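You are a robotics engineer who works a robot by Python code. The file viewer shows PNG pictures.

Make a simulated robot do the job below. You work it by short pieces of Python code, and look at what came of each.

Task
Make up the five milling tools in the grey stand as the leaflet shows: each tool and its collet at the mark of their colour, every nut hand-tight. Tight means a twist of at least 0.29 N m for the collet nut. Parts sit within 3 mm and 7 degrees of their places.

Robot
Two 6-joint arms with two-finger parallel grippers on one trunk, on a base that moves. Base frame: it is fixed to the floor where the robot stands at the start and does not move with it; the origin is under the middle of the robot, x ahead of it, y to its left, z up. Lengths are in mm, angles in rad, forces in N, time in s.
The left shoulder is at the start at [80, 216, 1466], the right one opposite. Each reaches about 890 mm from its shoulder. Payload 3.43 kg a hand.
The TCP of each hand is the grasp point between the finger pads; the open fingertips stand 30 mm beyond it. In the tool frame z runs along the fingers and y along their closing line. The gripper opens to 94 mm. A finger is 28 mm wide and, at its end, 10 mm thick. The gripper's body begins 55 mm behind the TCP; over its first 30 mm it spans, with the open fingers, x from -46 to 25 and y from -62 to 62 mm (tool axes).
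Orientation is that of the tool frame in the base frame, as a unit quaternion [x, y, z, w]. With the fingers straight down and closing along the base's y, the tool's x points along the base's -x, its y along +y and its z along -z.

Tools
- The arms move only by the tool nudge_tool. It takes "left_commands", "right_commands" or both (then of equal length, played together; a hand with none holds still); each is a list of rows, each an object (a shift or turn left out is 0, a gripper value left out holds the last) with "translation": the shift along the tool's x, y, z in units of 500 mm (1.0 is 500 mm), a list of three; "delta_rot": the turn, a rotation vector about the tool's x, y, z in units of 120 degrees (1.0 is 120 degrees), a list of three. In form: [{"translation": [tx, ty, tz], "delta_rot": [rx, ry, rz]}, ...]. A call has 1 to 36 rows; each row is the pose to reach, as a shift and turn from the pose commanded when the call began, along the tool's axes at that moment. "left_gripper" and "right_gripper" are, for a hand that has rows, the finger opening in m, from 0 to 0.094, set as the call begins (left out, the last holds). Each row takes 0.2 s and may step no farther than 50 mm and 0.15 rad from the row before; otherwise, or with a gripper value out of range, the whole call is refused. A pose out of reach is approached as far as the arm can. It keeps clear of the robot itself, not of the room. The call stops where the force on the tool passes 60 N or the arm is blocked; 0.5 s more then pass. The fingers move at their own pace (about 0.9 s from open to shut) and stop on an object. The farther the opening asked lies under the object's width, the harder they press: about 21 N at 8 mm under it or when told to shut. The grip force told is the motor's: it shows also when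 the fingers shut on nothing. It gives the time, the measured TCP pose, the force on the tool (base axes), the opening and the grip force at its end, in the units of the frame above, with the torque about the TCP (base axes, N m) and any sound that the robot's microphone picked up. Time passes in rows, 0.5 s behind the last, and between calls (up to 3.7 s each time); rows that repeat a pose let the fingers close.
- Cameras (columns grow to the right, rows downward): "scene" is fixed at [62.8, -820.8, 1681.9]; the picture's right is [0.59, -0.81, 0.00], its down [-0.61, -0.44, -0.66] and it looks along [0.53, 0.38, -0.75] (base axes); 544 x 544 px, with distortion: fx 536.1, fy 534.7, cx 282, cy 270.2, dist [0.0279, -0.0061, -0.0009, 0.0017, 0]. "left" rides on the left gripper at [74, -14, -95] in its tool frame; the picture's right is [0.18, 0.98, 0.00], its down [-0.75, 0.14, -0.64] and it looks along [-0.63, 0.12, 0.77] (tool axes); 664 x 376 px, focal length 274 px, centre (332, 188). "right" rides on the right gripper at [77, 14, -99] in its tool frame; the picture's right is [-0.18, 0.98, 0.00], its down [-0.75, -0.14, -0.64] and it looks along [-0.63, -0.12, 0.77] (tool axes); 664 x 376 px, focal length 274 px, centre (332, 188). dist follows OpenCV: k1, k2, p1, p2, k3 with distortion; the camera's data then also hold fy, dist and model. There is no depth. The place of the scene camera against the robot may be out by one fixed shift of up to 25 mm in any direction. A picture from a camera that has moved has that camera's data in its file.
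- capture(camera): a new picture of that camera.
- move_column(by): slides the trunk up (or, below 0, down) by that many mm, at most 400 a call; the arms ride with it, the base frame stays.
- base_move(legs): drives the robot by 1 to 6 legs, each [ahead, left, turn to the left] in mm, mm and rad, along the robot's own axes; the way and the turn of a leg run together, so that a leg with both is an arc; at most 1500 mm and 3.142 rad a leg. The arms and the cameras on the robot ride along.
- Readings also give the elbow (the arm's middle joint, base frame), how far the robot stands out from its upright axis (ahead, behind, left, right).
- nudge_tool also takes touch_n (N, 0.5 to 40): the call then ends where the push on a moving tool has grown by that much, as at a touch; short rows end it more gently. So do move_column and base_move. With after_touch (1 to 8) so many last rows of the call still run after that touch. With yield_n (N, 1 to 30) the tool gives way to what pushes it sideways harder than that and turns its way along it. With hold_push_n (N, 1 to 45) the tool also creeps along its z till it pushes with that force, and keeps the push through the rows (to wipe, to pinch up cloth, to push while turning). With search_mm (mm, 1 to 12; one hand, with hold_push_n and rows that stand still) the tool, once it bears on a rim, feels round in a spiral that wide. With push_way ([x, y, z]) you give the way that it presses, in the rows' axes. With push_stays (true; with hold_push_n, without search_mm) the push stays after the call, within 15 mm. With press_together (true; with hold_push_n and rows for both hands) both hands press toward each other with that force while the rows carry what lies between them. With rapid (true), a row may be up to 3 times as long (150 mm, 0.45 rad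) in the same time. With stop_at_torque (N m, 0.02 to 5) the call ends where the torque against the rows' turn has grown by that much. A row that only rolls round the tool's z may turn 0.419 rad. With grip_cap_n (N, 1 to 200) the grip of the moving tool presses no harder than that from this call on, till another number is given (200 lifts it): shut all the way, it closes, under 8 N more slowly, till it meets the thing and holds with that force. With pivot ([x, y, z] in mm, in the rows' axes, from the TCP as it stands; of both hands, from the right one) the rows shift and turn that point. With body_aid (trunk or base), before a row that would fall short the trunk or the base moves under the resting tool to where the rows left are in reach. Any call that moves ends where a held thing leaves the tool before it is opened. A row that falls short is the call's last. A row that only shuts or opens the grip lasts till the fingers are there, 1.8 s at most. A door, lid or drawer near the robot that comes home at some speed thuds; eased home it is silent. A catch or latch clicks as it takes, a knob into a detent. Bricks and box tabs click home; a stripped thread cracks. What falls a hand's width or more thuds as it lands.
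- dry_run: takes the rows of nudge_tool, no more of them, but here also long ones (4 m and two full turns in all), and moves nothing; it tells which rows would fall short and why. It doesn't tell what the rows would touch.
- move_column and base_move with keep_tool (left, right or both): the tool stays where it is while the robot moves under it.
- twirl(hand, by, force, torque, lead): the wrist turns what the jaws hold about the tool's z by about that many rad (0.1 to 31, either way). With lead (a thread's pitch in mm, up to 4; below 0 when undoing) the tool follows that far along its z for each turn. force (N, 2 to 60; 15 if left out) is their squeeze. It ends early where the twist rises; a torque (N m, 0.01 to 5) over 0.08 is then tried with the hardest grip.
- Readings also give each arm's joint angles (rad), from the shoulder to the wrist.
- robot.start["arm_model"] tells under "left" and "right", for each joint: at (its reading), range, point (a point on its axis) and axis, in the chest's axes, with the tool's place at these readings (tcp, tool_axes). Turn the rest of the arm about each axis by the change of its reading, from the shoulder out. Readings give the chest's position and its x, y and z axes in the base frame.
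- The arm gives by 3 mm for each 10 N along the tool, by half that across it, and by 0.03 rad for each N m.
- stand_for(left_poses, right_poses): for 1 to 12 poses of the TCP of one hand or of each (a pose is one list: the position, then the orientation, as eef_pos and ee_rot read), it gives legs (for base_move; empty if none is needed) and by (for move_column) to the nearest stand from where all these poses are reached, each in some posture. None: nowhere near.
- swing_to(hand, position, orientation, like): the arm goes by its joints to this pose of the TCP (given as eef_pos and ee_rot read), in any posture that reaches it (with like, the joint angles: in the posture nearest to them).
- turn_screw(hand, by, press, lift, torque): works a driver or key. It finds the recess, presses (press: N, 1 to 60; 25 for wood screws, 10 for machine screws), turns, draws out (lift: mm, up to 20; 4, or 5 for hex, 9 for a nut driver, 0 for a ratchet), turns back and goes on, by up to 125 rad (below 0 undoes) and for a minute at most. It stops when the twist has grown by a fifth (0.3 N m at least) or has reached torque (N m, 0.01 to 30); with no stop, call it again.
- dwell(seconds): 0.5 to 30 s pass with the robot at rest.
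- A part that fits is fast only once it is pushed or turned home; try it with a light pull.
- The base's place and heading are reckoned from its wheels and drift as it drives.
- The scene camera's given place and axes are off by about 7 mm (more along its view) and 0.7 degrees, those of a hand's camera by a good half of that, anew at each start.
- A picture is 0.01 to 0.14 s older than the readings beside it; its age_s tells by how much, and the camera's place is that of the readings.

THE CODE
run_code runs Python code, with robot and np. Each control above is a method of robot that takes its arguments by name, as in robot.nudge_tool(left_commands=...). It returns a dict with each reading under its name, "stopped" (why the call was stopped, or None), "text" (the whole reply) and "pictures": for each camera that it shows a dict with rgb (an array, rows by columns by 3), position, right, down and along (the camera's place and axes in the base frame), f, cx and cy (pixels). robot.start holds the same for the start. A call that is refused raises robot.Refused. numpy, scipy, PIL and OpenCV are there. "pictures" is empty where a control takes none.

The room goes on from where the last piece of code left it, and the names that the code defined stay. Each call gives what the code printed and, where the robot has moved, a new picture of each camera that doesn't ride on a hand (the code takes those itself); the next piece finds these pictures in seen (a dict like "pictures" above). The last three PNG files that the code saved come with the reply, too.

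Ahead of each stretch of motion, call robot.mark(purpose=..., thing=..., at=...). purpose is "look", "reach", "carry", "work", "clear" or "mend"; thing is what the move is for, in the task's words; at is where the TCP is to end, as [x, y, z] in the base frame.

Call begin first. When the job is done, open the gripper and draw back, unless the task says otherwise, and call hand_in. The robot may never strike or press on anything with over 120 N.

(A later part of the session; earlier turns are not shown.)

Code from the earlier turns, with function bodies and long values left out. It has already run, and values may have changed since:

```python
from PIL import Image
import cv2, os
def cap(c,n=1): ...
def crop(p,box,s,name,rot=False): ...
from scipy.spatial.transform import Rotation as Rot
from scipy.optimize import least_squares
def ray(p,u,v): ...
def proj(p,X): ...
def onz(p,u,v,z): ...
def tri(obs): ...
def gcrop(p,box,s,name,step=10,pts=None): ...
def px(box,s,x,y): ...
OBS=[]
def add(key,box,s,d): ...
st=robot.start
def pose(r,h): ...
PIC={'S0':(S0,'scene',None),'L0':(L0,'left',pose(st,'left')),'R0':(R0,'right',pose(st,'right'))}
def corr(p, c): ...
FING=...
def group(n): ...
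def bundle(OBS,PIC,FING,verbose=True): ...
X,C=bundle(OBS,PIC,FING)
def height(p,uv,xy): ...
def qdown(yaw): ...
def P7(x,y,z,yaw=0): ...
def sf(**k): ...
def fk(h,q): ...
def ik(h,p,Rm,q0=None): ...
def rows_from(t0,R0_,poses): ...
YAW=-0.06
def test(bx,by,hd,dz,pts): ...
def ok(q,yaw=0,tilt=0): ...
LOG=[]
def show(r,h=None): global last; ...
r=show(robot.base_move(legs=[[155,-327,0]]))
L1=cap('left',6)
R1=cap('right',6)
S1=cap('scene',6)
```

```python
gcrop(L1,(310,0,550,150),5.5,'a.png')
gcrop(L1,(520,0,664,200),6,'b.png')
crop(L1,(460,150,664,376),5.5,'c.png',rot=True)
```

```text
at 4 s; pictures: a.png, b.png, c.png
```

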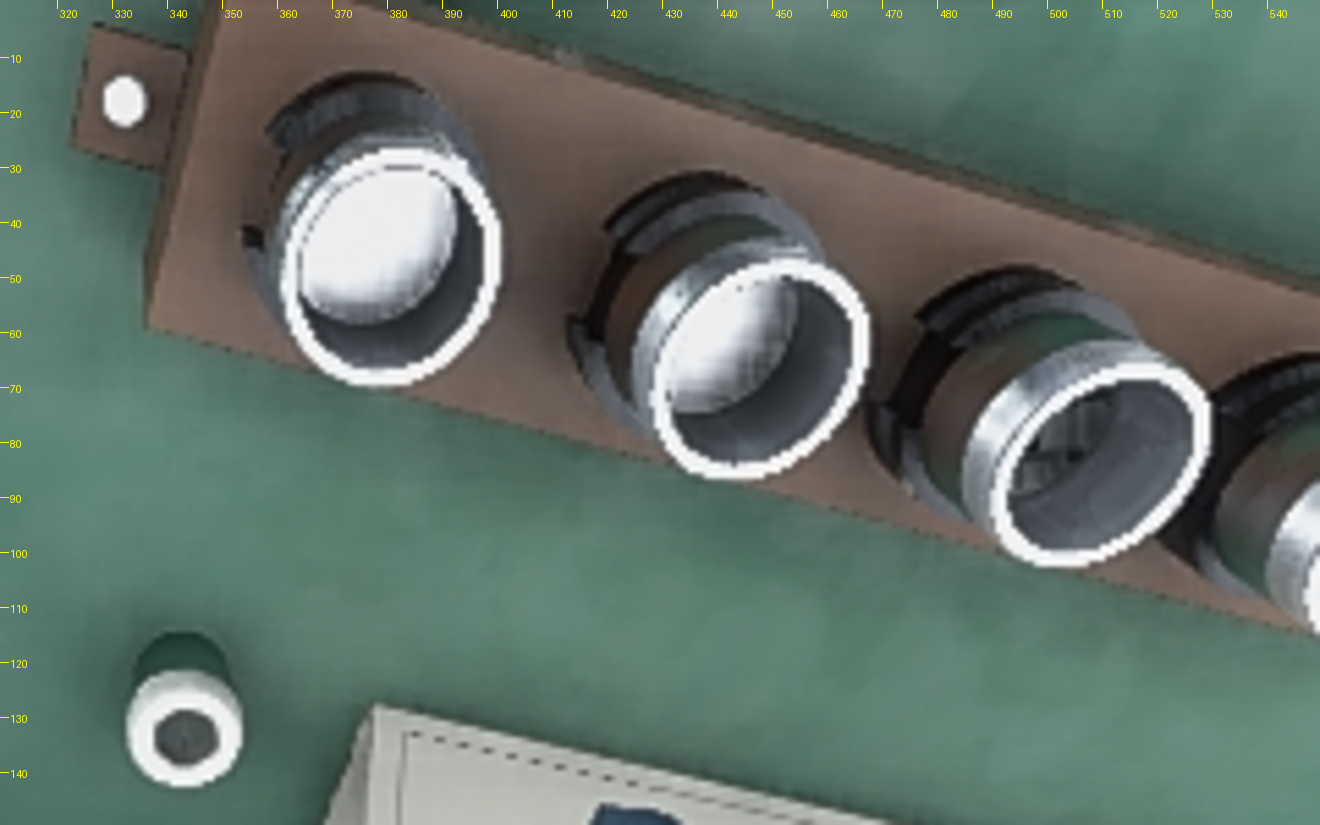

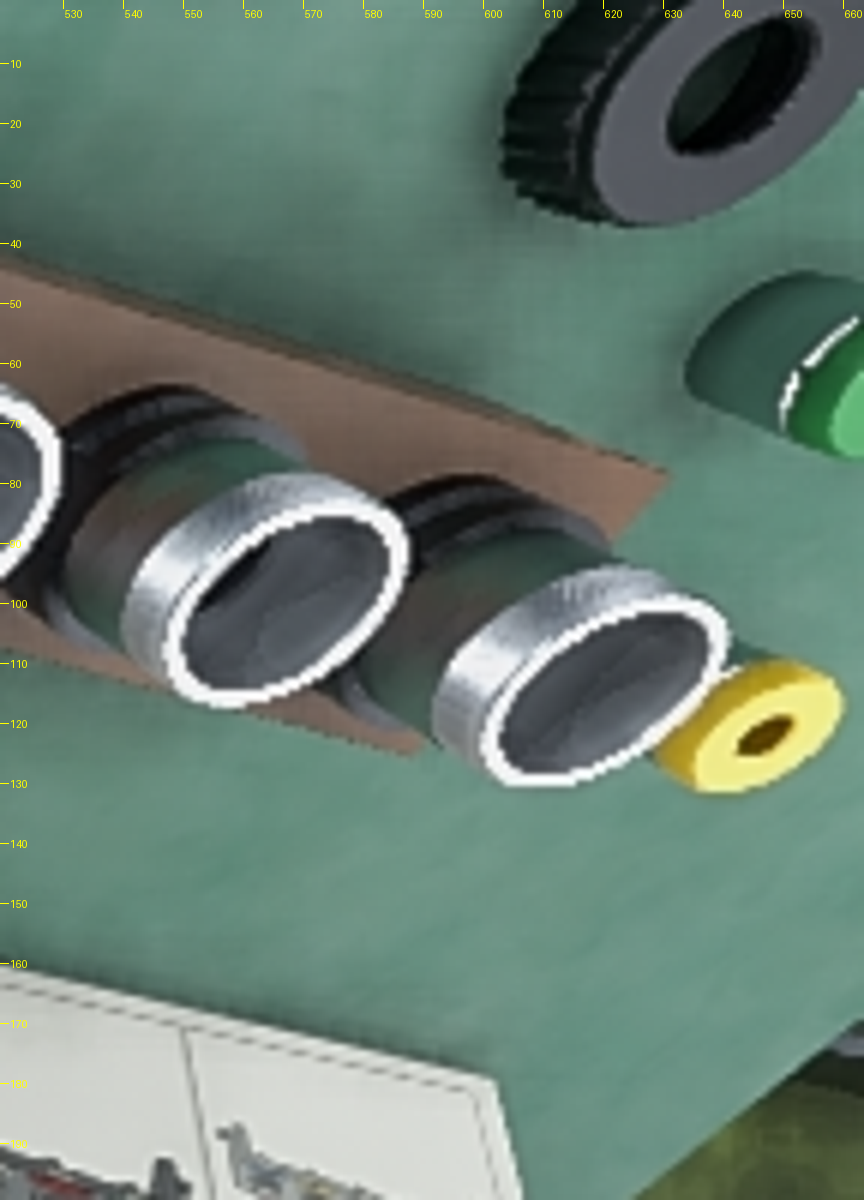

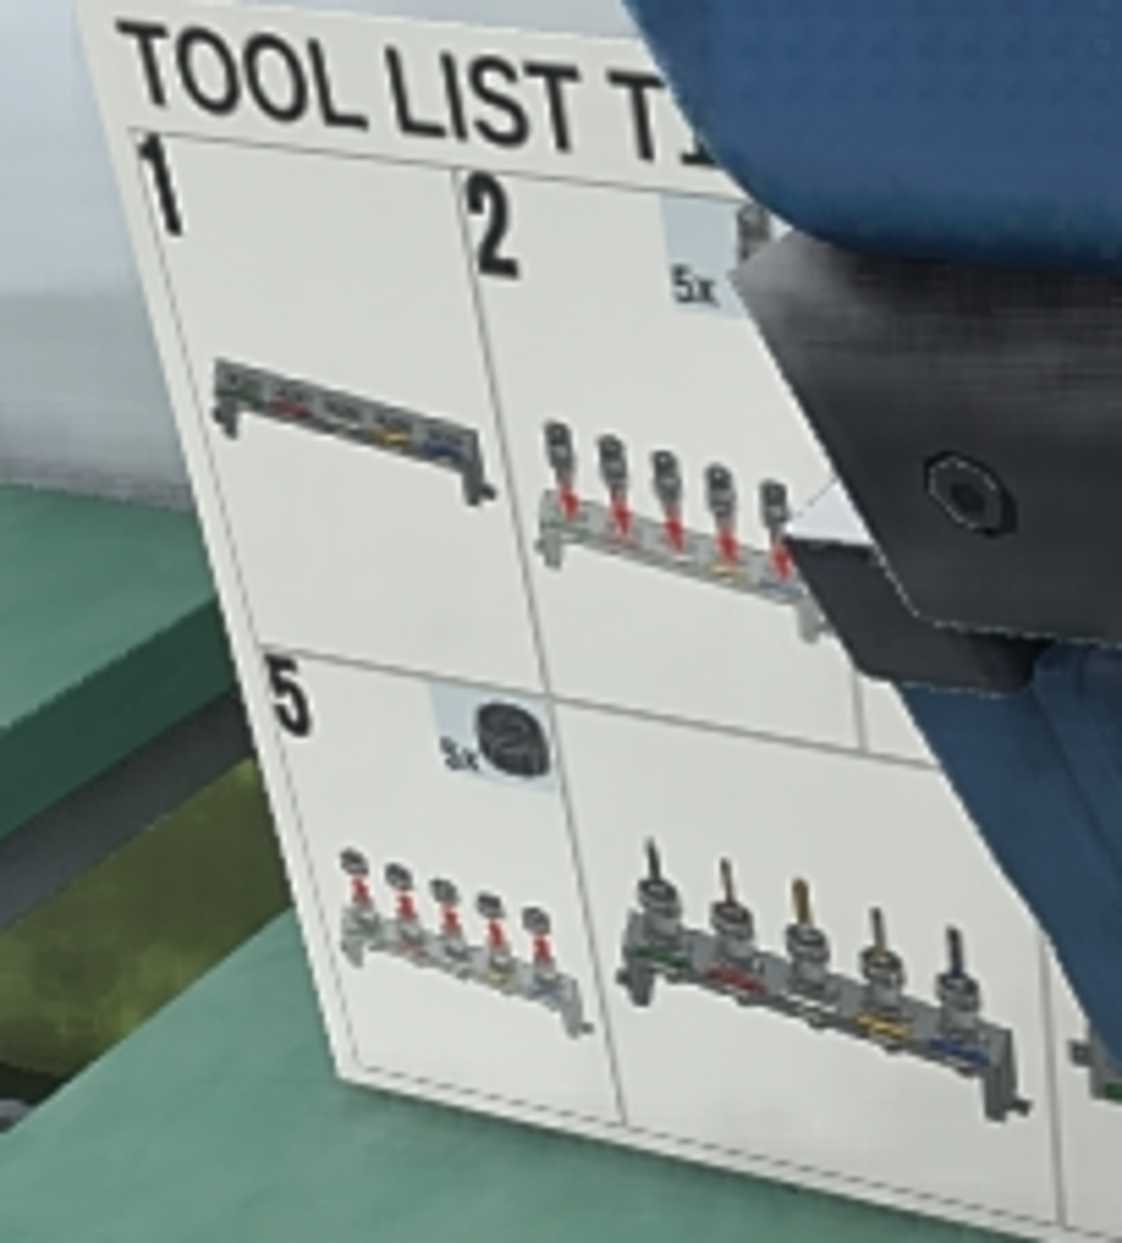

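```python
gcrop(R1,(360,0,664,130),4.5,'a.png')
gcrop(R1,(260,60,440,250),6,'b.png')
gcrop(R1,(510,130,664,270),7,'c.png')
```

```text
at 4 s; pictures: a.png, b.png, c.png
```

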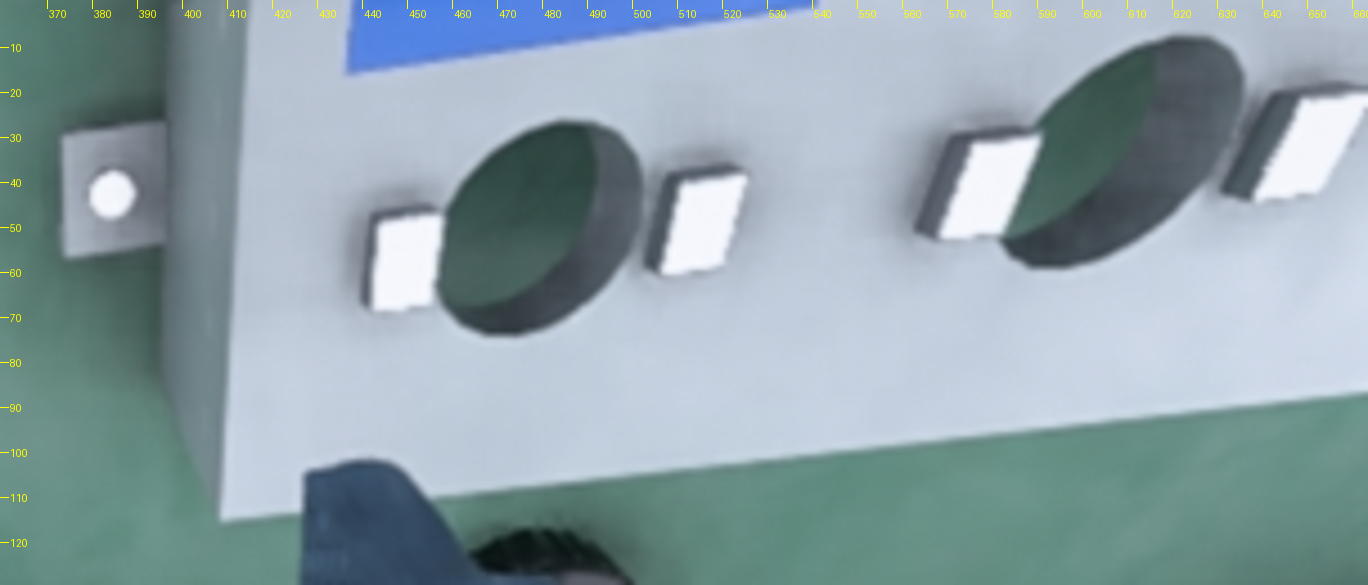

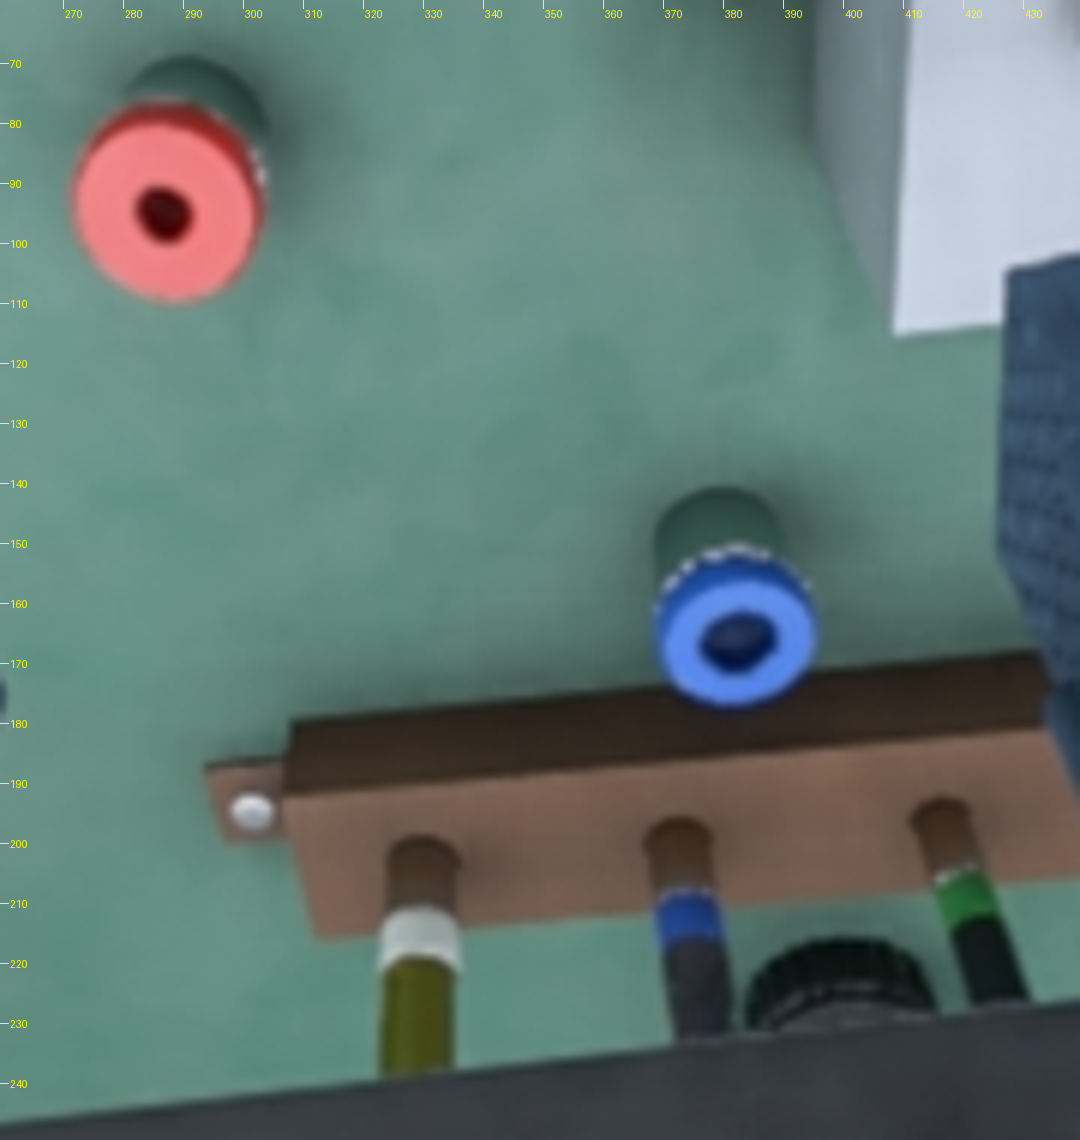

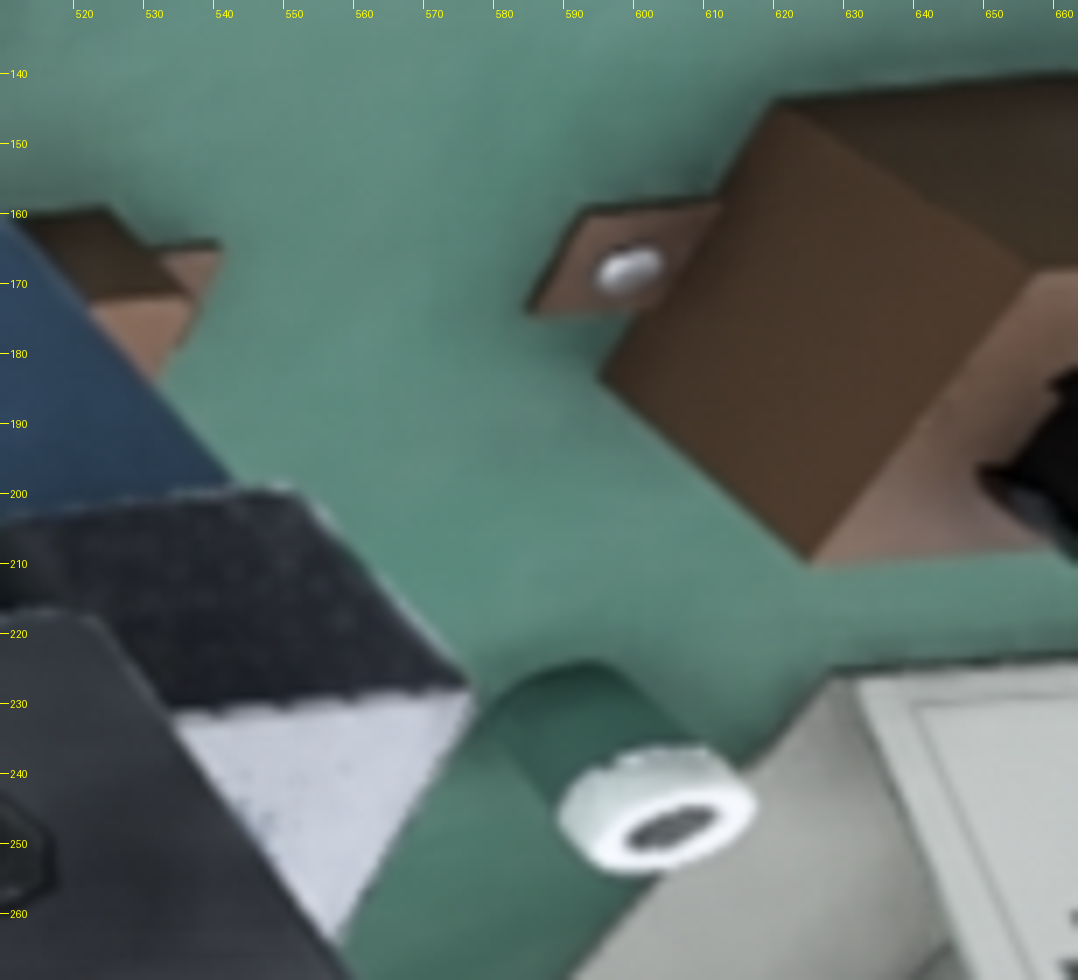

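```python
from scipy.ndimage import map_coordinates
add('L1',(310,0),5.5,dict(H5=(390,267),H4=(759,368),H3=(1101,464),cW=(186,737),bFRt=(147,327),xscrR=(125,101)))
add('L1',(520,0),6,dict(H2=(287,603),H1=(604,690),cY=(765,735),nA=(745,80),bNLt=(672,473),bFLt=(418,757),leafL=(496,1078)))
add('L1',(0,0),2,dict(nD=(450,146),nE=(233,88)))
add('L0',(230,40),6,dict(bFLt=(580,917)))
add('R1',(360,0),4.5,dict(s5=(538,229),s4=(1118,152),sFR=(220,522),sBfr=(346,75),xscrS=(112,194)))
add('R1',(260,60),6,dict(cR=(164,214),cB=(738,641),xscrT=(252,811),tNRt=(281,798),tFRt=(316,940)))
add('R1',(510,130),7,dict(xscrR=(629,269),bNRb=(775,100),bNRt=(1035,270),bFRt=(808,566),cW=(673,828)))
add('S0',(190,160),7,dict(xscrR=(686,670)))
add('S0',(240,290),7,dict(xscrS=(752,686)))
add('S0',(310,230),8,dict(xscrT=(1180,993),nD=(408,175),nE=(842,422),tNRt=(1101,977),tFRt=(1197,850)))
def group(n):
    if n[0]=='s':return 'stand'
    if n[0]=='H':return 'H'
    if n[0]=='c':return 'c'
    if n[0]=='n':return 'n'
    if n[0]=='K':return 'K'
    if n in('bNLb','bNRb','legb'):return 'table'
    if n in('bNLt','bNRt','bFRt','bFLt'):return 'block'
    if n in('tNRt','tFRt'):return 'tblock'
    return None
def ortho(p,c,z,half,res=0.2,yaw=0):
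    n=int(2*half/res);g=(np.arange(n)-(n-1)/2)*res
    A,B=np.meshgrid(-g,-g,indexing='ij') # rows: -x down ; cols: -y right
    cs,sn=np.cos(yaw),np.sin(yaw)
    W=np.stack([c[0]+cs*A.ravel()-sn*B.ravel(),c[1]+sn*A.ravel()+cs*B.ravel(),np.full(n*n,z)],1)
    uv=proj(p,W).astype(np.float32).reshape(n,n,2)
    return cv2.remap(p['rgb'],uv[...,0],uv[...,1],cv2.INTER_CUBIC)
def fitcircle(p,c,z,r0,pol=0,win=2.5,angs=None,it=3,ch=None,fixr=False):
    # pol +1: brighter outside, -1: brighter inside, 0: any colour edge
    c=np.array(c[:2],float);r=r0;img=p['rgb'].astype(float)
    A=np.radians(np.arange(0,360,5) if angs is None else np.array(angs))
    for k in range(it):
        rr=r+np.arange(-win,win+.01,.1);pts=[];ws=[]
        for a in A:
            W=np.stack([c[0]+rr*np.cos(a),c[1]+rr*np.sin(a),np.full(len(rr),z)],1);uv=proj(p,W)
            if uv.min()<1 or uv[:,0].max()>img.shape[1]-2 or uv[:,1].max()>img.shape[0]-2: continue
            u0,v0=np.maximum(uv.min(0).astype(int)-5,0);u1,v1=uv.max(0).astype(int)+6
            v=np.stack([map_coordinates(img[v0:v1,u0:u1,j],[uv[:,1]-v0,uv[:,0]-u0],order=3,mode='nearest') for j in range(3)],1)
            g=np.gradient(v,axis=0); g=np.linalg.norm(g,axis=1) if pol==0 else pol*(g.mean(1) if ch is None else g@np.array(ch))
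            i=np.argmax(g)
            if 0<i<len(rr)-1: pts.append(W[i,:2]);ws.append(g[i])
        pts=np.array(pts);ws=np.array(ws);ok_=ws>0.3*np.median(ws);pts=pts[ok_]
        s=least_squares(lambda x:np.linalg.norm(pts-x[:2],axis=1)-(r0 if fixr else x[2]),[*c,r],loss='cauchy',f_scale=0.25)
        c=s.x[:2];r=r0 if fixr else s.x[2];win=max(1.2,win*.7)
    return np.array([c[0],c[1],z]),r,float(np.median(abs(s.fun))),len(pts)
PRE={'L0','R0'}
def moved(p,e,about=None):
    Rm=Rot.from_rotvec(e[3:6]);q=dict(p);a=p['position'] if about is None else np.array(about,float)
    q['position']=Rm.apply(p['position']-a)+a+e[:3]
    for k in('right','down','along'):q[k]=Rm.apply(p[k])
    return q
FING=[f for f in FING if len(f)==4]
FING=[(k,h,s,uv,pose(st,h),True) for k,h,s,uv in FING]
FING+=[('L0','left',(1,-1,0),px((0,60),6,0,0),None,None)][:0]
def bundle(verbose=True,X0=None):
    names=sorted({o[1] for o in OBS}); G=sorted({group(n) for n in names}-{None})
    keys=sorted({o[0] for o in OBS if PIC[o[0]][1]!='scene'})
    z0=dict(stand=908,H=942,c=874,n=861,table=839,block=889,tblock=864,K=961)
    P0=[]
    for n in names:
        o=[o for o in OBS if o[1]==n][0]; P0.append(X0[n] if X0 and n in X0 else onz(corr(PIC[o[0]][0],C[PIC[o[0]][1]]),o[2],o[3],z0.get(group(n),840)))
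    nk=6*len(keys);o1=27+nk
    x0=np.r_[C['scene'],C['left'],C['right'],[13.5,30,9],np.zeros(6+nk),[z0.get(g,900) for g in G],np.ravel(P0)]
    ci={'scene':0,'left':6,'right':12}
    byk={k:[(names.index(o[1]),o[2],o[3],i) for i,o in enumerate(OBS) if o[0]==k] for k in {o[0] for o in OBS}}
    gi=[(i,G.index(group(n))) for i,n in enumerate(names) if group(n)]
    def cams(x):
        Q={}
        for k in byk:
            p,c,_=PIC[k];q=corr(p,x[ci[c]:ci[c]+6])
            if k in keys: j=27+6*keys.index(k);q=moved(q,x[j:j+6])
            if k in PRE: q=moved(q,x[21:27],[0,0,0])
            Q[k]=q
        return Q
    def f(x):
        Q=cams(x);X=x[o1+len(G):].reshape(-1,3);ro=np.zeros((len(OBS),2))
        for k,l in byk.items():
            a=np.array(l);ro[a[:,3].astype(int)]=(proj(Q[k],X[a[:,0].astype(int)])-a[:,1:3])/0.45
        r=list(ro.ravel())
        for k,h,(sx,sy,o),uv,(t,R),pre in FING:
            W=t+R.apply([x[18]*sx,sy*(47+x[20]*o),x[19]])
            if PIC[k][1]=='scene':
                if pre: W=Rot.from_rotvec(x[24:27]).apply(W)+x[21:24]
                r+=list((proj(Q['S0'],W)[0]-uv)/1.0)
            else: r+=list((proj(corr(PIC[k][0],x[ci[h]:ci[h]+6]),W)[0]-uv)/1.2)
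        r+=[(X[i,2]-x[o1+g])/0.2 for i,g in gi]
        hs=np.array([3,3,8,.007,.007,.007])
        r+=list(x[0:3]/15)+list(x[3:6]/0.01)+list(x[6:12]/hs)+list(x[12:18]/hs)
        r+=[(x[18]-13.5)/1,(x[19]-30)/0.5,(x[20]-9)/2]
        r+=list(x[21:27]/np.array([5,5,.3,.0005,.0005,.008]))
        r+=list((x[27:o1].reshape(-1,6)/np.array([.7,.7,.7,.0015,.0015,.0015])).ravel())
        return np.array(r)
    s=least_squares(f,x0,loss='soft_l1',x_scale='jac',max_nfev=40);x=s.x
    X=dict(zip(names,x[o1+len(G):].reshape(-1,3)))
    Cn={c:x[i:i+6] for c,i in ci.items()}
    if verbose:
        for c in Cn: print(c,Cn[c][:3],np.degrees(Cn[c][3:]))
        print('fing',x[18:21],'odo',x[21:24],np.degrees(x[24:27]),{g:float(v) for g,v in zip(G,x[o1:o1+len(G)].round(1))})
        for i,k in enumerate(keys): print(k,x[27+6*i:30+6*i],np.degrees(x[30+6*i:33+6*i]))
        r=f(x)
        for i,o in enumerate(OBS):
            if np.hypot(*r[2*i:2*i+2])>2: print('res',o[:2],r[2*i:2*i+2]*.45)
    return X,Cn,cams(x)
X,C,Q=bundle(X0=X)
def refine(k,n,r0,pol,**kw):
    c,r,e,m=fitcircle(Q[k],X[n],X[n][2],r0,pol,**kw);uv=proj(Q[k],c)[0]
    for i,o in enumerate(OBS):
        if o[:2]==(k,n): OBS[i]=(k,n,uv[0],uv[1]);break
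    else: OBS.append((k,n,uv[0],uv[1]))
    print(k,n,c-X[n],round(r,2),round(e,2),m)
for n in ['H1','H2','H3','H4','H5']: refine('L1',n,16.5,1);refine('S0',n,16.5,1)
for n in ['H1','H4','H5']: refine('L0',n,16.5,1)
for n in ['s1','s2','s3','s4','s5']: refine('S0',n,16.5,1)
for n in ['s4','s5']: refine('R1',n,16.5,1)
X,C,Q=bundle(X0=X)
for n in X:
    if n[0] in 'Hcn' or n in('s1','s2','s3','s4','s5'): print(n,X[n])
ims=[np.hstack([ortho(Q[k],X[n],X['bNLt'][2]+dz,32,0.25,YAW) for n in ['H1','H2','H3','H4','H5']]) for k,dz in [('L1',0),('L1',16),('L0',0),('S0',0)]]
Image.fromarray(np.clip(np.vstack(ims)*1.6,0,255).astype(np.uint8)).save('a.png')
Image.fromarray(np.hstack([ortho(Q['R1'],X[n],X[n][2]+5,35,0.125,YAW) for n in ['s4','s5']])).save('b.png')
```

```text
scene [10.03 18.16  6.98] [0.01 0.45 0.19]
left [  1.66  -4.08 -13.98] [0.05 0.02 0.06]
right [-1.42  0.21  2.45] [-0.12 -0.31 -0.32]
fing [13.45 29.96 10.01] odo [-1.63 -1.99 -0.03] [-0.01  0.01  0.3 ] {'H': 942.4, 'block': 890.1, 'c': 874.1, 'n': 861.5, 'stand': 909.0, 'table': 839.6, 'tblock': 868.3}
L0 [-0.21 -0.05  0.08] [-0.02  0.01  0.04]
L1 [0.29 0.46 0.12] [ 0.04 -0.02 -0.04]
R0 [0.3  0.06 0.03] [-0.04  0.01 -0.02]
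R1 [-0.26 -0.37  0.08] [ 0.01 -0.02  0.02]
L1 H1 [0.86 0.16 0.  ] 15.9 0.19 69
S0 H1 [ 0.8  -0.31  0.  ] 15.2 0.31 64
L1 H2 [0.69 0.04 0.  ] 15.86 0.19 72
S0 H2 [ 0.18 -0.57  0.  ] 15.28 0.19 68
L1 H3 [0.72 0.24 0.  ] 15.87 0.15 72
S0 H3 [ 0.22 -0.45  0.  ] 15.37 0.22 69
L1 H4 [0.9  0.49 0.  ] 15.89 0.12 56
S0 H4 [ 0.23 -0.31  0.  ] 15.3 0.16 72
L1 H5 [0.52 0.18 0.  ] 16.14 0.12 69
S0 H5 [ 0.06 -0.19  0.  ] 15.53 0.2 69
L0 H1 [ 0.9  -0.01  0.  ] 16.0 0.13 72
L0 H4 [1.24 0.05 0.  ] 16.11 0.15 72
L0 H5 [ 1.1  -0.12  0.  ] 16.09 0.1 70
S0 s1 [ 0.09 -0.02  0.  ] 16.19 0.24 55
S0 s2 [ 0.15 -0.12  0.  ] 16.09 0.24 56
S0 s3 [-0.1   0.22  0.  ] 16.24 0.16 63
S0 s4 [ 0.33 -0.47  0.  ] 16.24 0.13 67
S0 s5 [ 0.17 -0.52  0.  ] 16.22 0.14 70
R1 s4 [1.   0.15 0.  ] 16.28 0.07 56
R1 s5 [0.81 0.03 0.  ] 16.25 0.09 69
scene [ 9.91 16.72  5.94] [-0.06  0.46  0.23]
left [  1.79  -4.25 -13.65] [0.03 0.01 0.07]
right [-1.33  0.22  2.47] [-0.11 -0.34 -0.34]
fing [13.44 29.96 10.09] odo [-1.26 -1.05 -0.04] [-0.01  0.01  0.26] {'H': 941.9, 'block': 889.6, 'c': 873.8, 'n': 861.0, 'stand': 908.6, 'table': 839.1, 'tblock': 867.6}
L0 [-0.33 -0.05 -0.01] [-0.03  0.02  0.03]
L1 [0.3  0.4  0.13] [ 0.05 -0.02 -0.03]
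R0 [ 0.3   0.07 -0.03] [-0.03  0.01 -0.02]
R1 [-0.28 -0.34  0.12] [ 0.01 -0.02  0.02]
res ('R0', 'H1') [-0.77  0.51]
H1 [705.86 -81.48 941.89]
H2 [ 701.93 -151.33  941.92]
H3 [ 698.1  -221.17  941.92]
H4 [ 694.35 -290.89  941.93]
H5 [ 690.45 -360.79  941.92]
cB [ 614.88 -679.69  873.76]
cG [653.92   4.49 873.76]
cR [ 515.29 -763.75  873.77]
cW [ 820.35 -366.31  873.76]
cY [724.32  44.75 873.73]
nA [615.74 -63.84 861.05]
nB [573.17  26.5  861.04]
nC [ 614.11 -568.21  861.04]
nD [ 770.1  -532.5   861.05]
nE [ 759.86 -659.    861.02]
s1 [ 516.21 -255.09  908.6 ]
s2 [ 511.09 -343.16  908.6 ]
s3 [ 506.38 -430.55  908.6 ]
s4 [ 501.67 -518.31  908.61]
s5 [ 496.74 -605.89  908.6 ]
at 4 s; pictures: a.png, b.png
```

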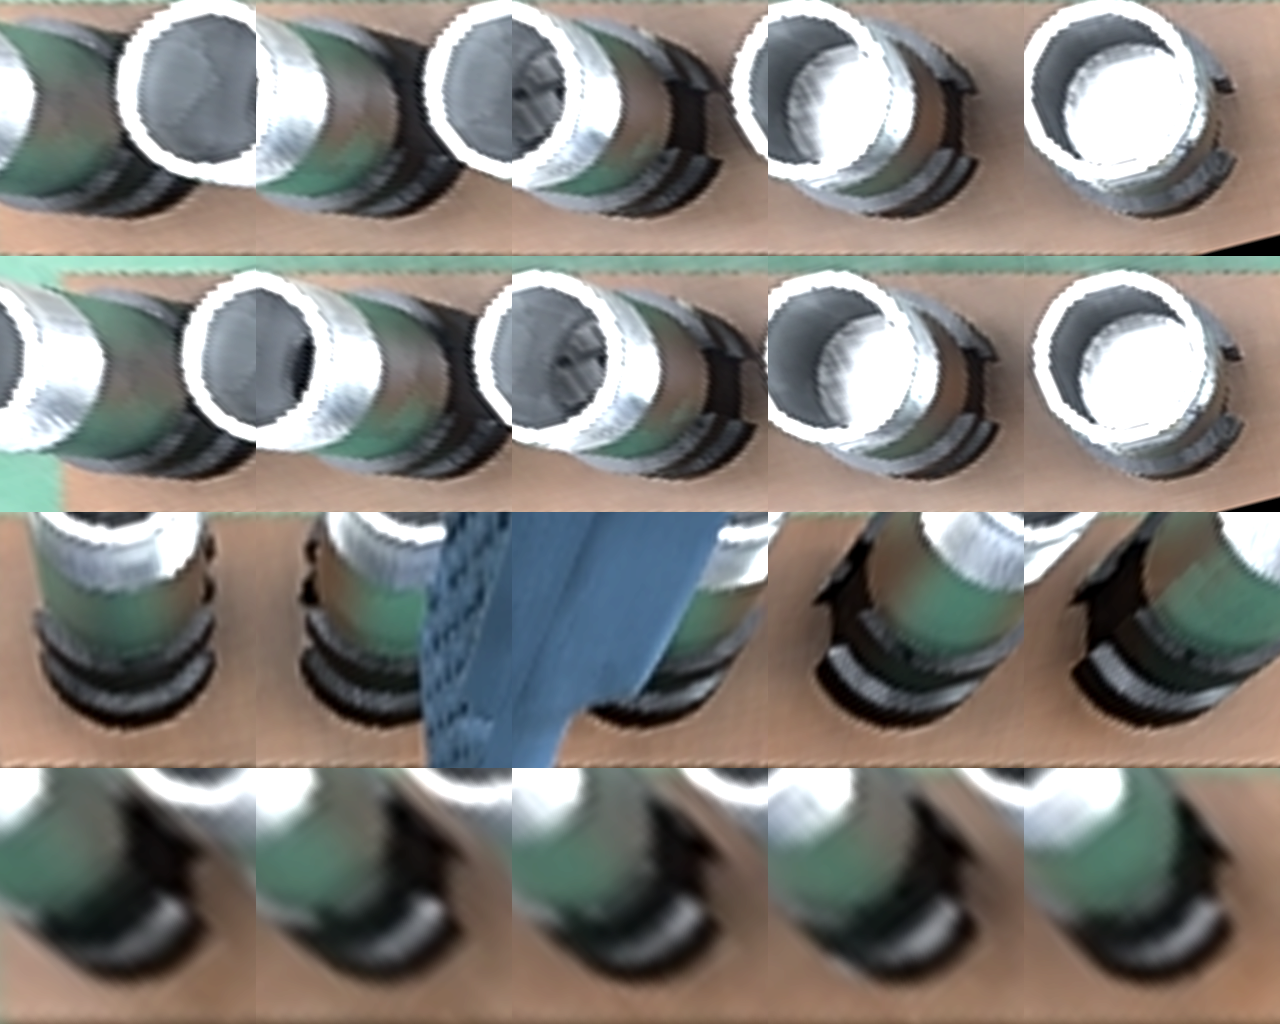

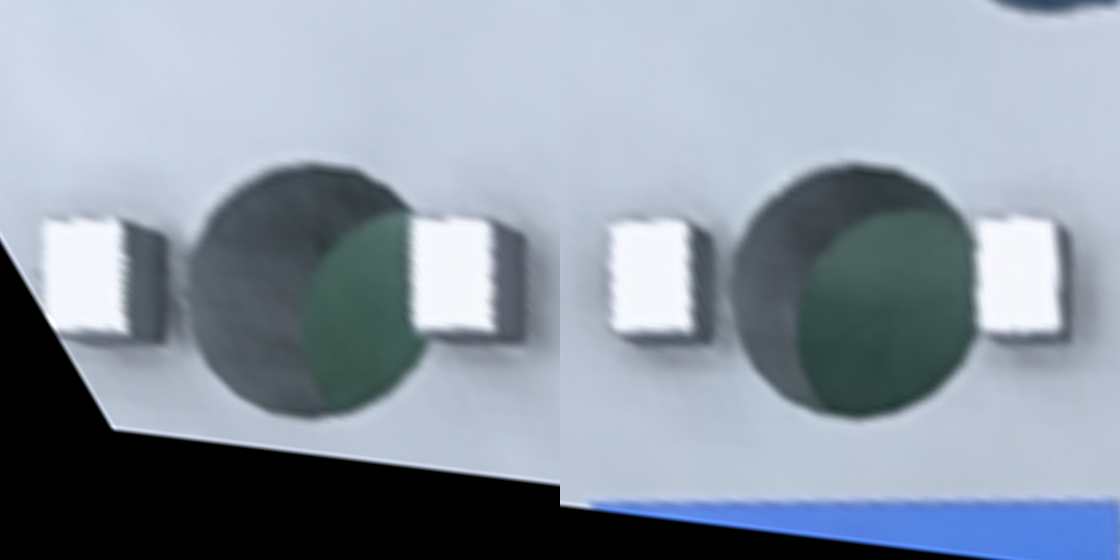

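```python
from scipy.spatial.transform import Slerp
YAW=-0.0553
def ori(yaw=None,tilt=0):  # tilt>0: fingers point forward
    return Rot.from_euler('z',YAW if yaw is None else yaw)*Rot.from_euler('y',-tilt)*qdown(0)
CMD={h:pose(last,h) for h in('left','right')}
def plan(h,wps,v=42,acc=16,blend=30,vend=None):
    # wps: list of (xyz, R or None); returns row poses along a rounded path with eased speed
    t0,R0_=CMD[h];P_=[np.array(t0,float)];Rs=[R0_]
    for w,R in wps: P_.append(np.array(w,float));Rs.append(Rs[-1] if R is None else R)
    L=[max(np.linalg.norm(P_[i+1]-P_[i]),(Rs[i].inv()*Rs[i+1]).magnitude()*v/0.125,1e-3) for i in range(len(P_)-1)]
    S=np.r_[0,np.cumsum(L)];P_=np.array(P_);sl=Slerp(S,Rot.concatenate(Rs))
    lin=lambda s:np.array([np.interp(s,S,P_[:,j]) for j in range(3)])
    def at(s):
        for i in range(1,len(S)-1):
            b=min(blend,L[i-1]/2,L[i]/2)
            if abs(s-S[i])<b:
                u=(s-S[i]+b)/(2*b);return (1-u)**2*lin(S[i]-b)+2*u*(1-u)*P_[i]+u*u*lin(S[i]+b)
        return lin(s)
    n=1
    while True:
        st_=np.array([min(v,acc*(i+1),(acc if vend is None else vend)*(n-i)) for i in range(n)],float)
        if st_.sum()>=S[-1]:break
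        n+=1
    ss=np.minimum(np.cumsum(st_)*S[-1]/st_.sum(),S[-1])
    return [(at(s),sl(s)) for s in ss]
def send(h,poses,grip=None,quiet=False,**kw):
    t0,R0_=CMD[h];a={h+'_commands':rows_from(t0,R0_,poses)}
    if grip is not None:a[h+'_gripper']=grip/1000
    r=robot.nudge_tool(**a,**kw);m=pose(r,h)
    free=r['stopped'] is None and not any(k in kw for k in('hold_push_n','yield_n','search_mm'))
    d=m[0]-poses[-1][0];e=np.degrees((m[1]*poses[-1][1].inv()).as_rotvec())
    CMD[h]=(np.array(poses[-1][0]),poses[-1][1]) if free else m
    show(r,h);print('  meas-cmd',d,e);return r
def dry(h,poses):
    return robot.dry_run(**{h+'_commands':rows_from(*CMD[h],poses)})['text']
def go(h,wps,grip=None,v=42,acc=16,blend=30,vend=None,hold=0,**kw):
    ps=plan(h,wps,v,acc,blend,vend);ps+=[ps[-1]]*hold
    t=dry(h,ps)
    if 'every row' not in t and 'body_aid' not in kw: raise Exception(t)
    return send(h,ps,grip,**kw)
def mark(p,t,at): robot.mark(purpose=p,thing=t,at=[round(float(v),1) for v in at])
def look(h,key,n=4):
    p=cap(h,n);PIC[key]=(p,h,pose(last,h));return corr(p,C[h])
print(ori(0,0.2).apply([0,0,1]))
mark('reach','tool holder for T3',[*X['H3'][:2],944])
go('left',[([X['H3'][0],X['H3'][1]-20,1040],ori()),([*X['H3'][:2],1000],None)],grip=58)
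q=look('left','L2')
gcrop(q,(0,0,664,376),2,'a.png',50,pts=proj(q,np.array([X[n] for n in X if n[0] in 'Hcn'])))
for n in ['H1','H2','H3','H4','H5']:
    try:
        c,r,e,m=fitcircle(q,X[n],X[n][2],16,1);print(n,c-X[n],r,e,m)
    except Exception as e_: print(n,e_)
```

```text
[ 0.2   0.   -0.98]
t=6.2 stopped=None chest=[154.5, -329.9, 1497.6]
 left: [ 698.  -221.6 1002.9] rot(deg)[ 0.34  0.34 -3.09] F[1.5, -0.7, -0.6] T[0.03, 0.03, 0.02] gap 57.9 grip 0.0
  left joints allow a turn about the tool's z of: [3.142, -2.793]
  meas-cmd [-0.1  -0.43  2.9 ] [0.35 0.33 0.08]
H1 [-1.06  0.44  0.  ] 15.880447442679978 0.16488811328705033 71
H2 [-1.12  0.97  0.  ] 15.876958770142897 0.12199256597470232 61
H3 [-1.24  1.23  0.  ] 16.103020731756136 0.0817621329880005 71
H4 [-1.26  1.48  0.  ] 16.03658717670565 0.11638157024523821 67
H5 [-1.17  1.84  0.  ] 16.03177246798991 0.12012173680039506 72
at 6 s; pictures: scene, a.png
```

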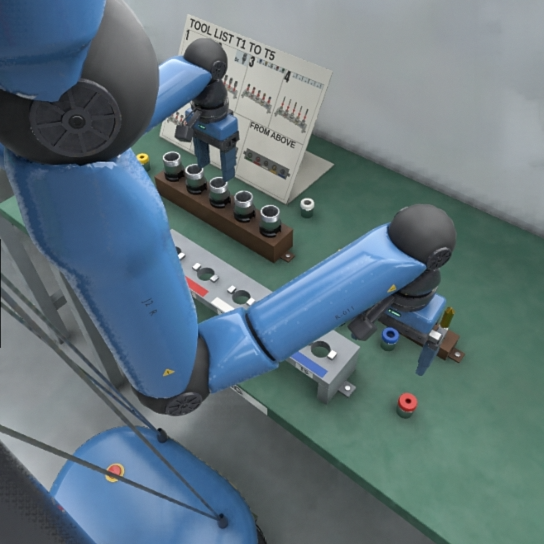

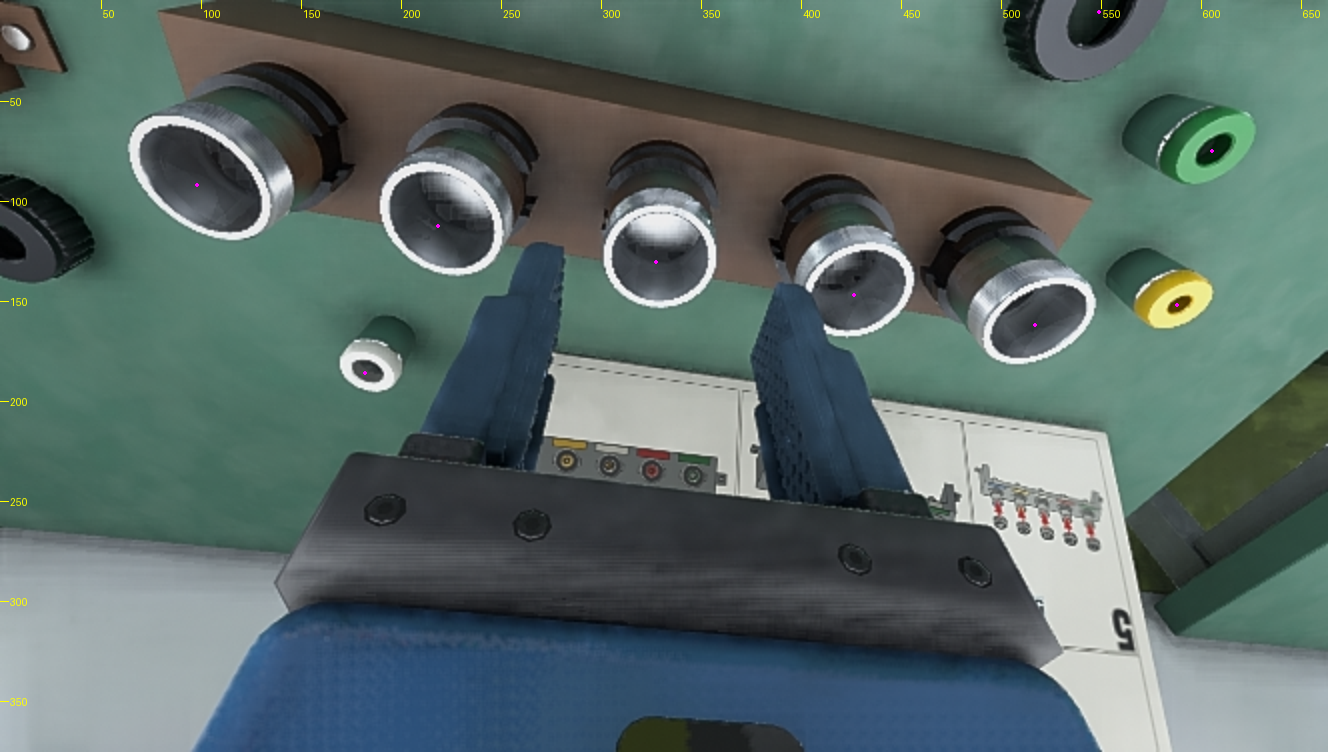

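```python
r=robot.capture(camera='left');print(r.keys());print(r['text'][:600])
p=r['pictures']['left'];print(p['position'],PIC['L2'][0]['position'])
# camera pose in the tool frame, as given
def camtool(p,tp):
    t,R=tp;return R.inv().apply(p['position']-t),R.inv().apply(np.stack([p['right'],p['down'],p['along']]))
for k in ['L0','L1','L2','R0','R1']: print(k,*camtool(PIC[k][0],PIC[k][2]))
```

```text
dict_keys(['stopped', 'text', 'taken', 'pictures'])
taken
[ 624.6 -230.7 1098.4] [ 624.6 -230.7 1098.4]
L0 [ 71.04 -15.25 -95.41] [[ 0.18  0.98 -0.  ]
 [-0.75  0.14 -0.64]
 [-0.63  0.12  0.77]]
L1 [ 74.34 -14.54 -96.59] [[ 0.19  0.98 -0.  ]
 [-0.75  0.14 -0.64]
 [-0.63  0.12  0.77]]
L2 [ 73.39 -12.49 -95.12] [[ 0.19  0.98  0.  ]
 [-0.75  0.14 -0.64]
 [-0.63  0.12  0.77]]
R0 [ 76.1   14.5  -98.68] [[-0.18  0.98  0.  ]
 [-0.75 -0.14 -0.64]
 [-0.63 -0.12  0.77]]
R1 [ 75.51  16.71 -98.47] [[-0.18  0.98 -0.  ]
 [-0.75 -0.14 -0.64]
 [-0.63 -0.12  0.77]]
at 6 s; pictures: none, as the robot has not moved
```

```python
def two(pa,ba,pb,bb,s,name):
    gcrop(pa,ba,s,'t1.png');gcrop(pb,bb,s,'t2.png')
    a=Image.open('t1.png');b=Image.open('t2.png');im=Image.new('RGB',(a.width+b.width,max(a.height,b.height)));im.paste(a,(0,0));im.paste(b,(a.width,0));im.save(name)
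    os.remove('t1.png');os.remove('t2.png')
L2=PIC['L2'][0]
two(L1,(205,105,265,195),L1,(390,130,450,220),10,'a.png')
two(L2,(235,110,295,200),L2,(365,130,425,220),10,'b.png')
two(R1,(210,120,270,210),R1,(410,90,470,180),10,'c.png')
```

```text
at 6 s; pictures: a.png, b.png, c.png
```

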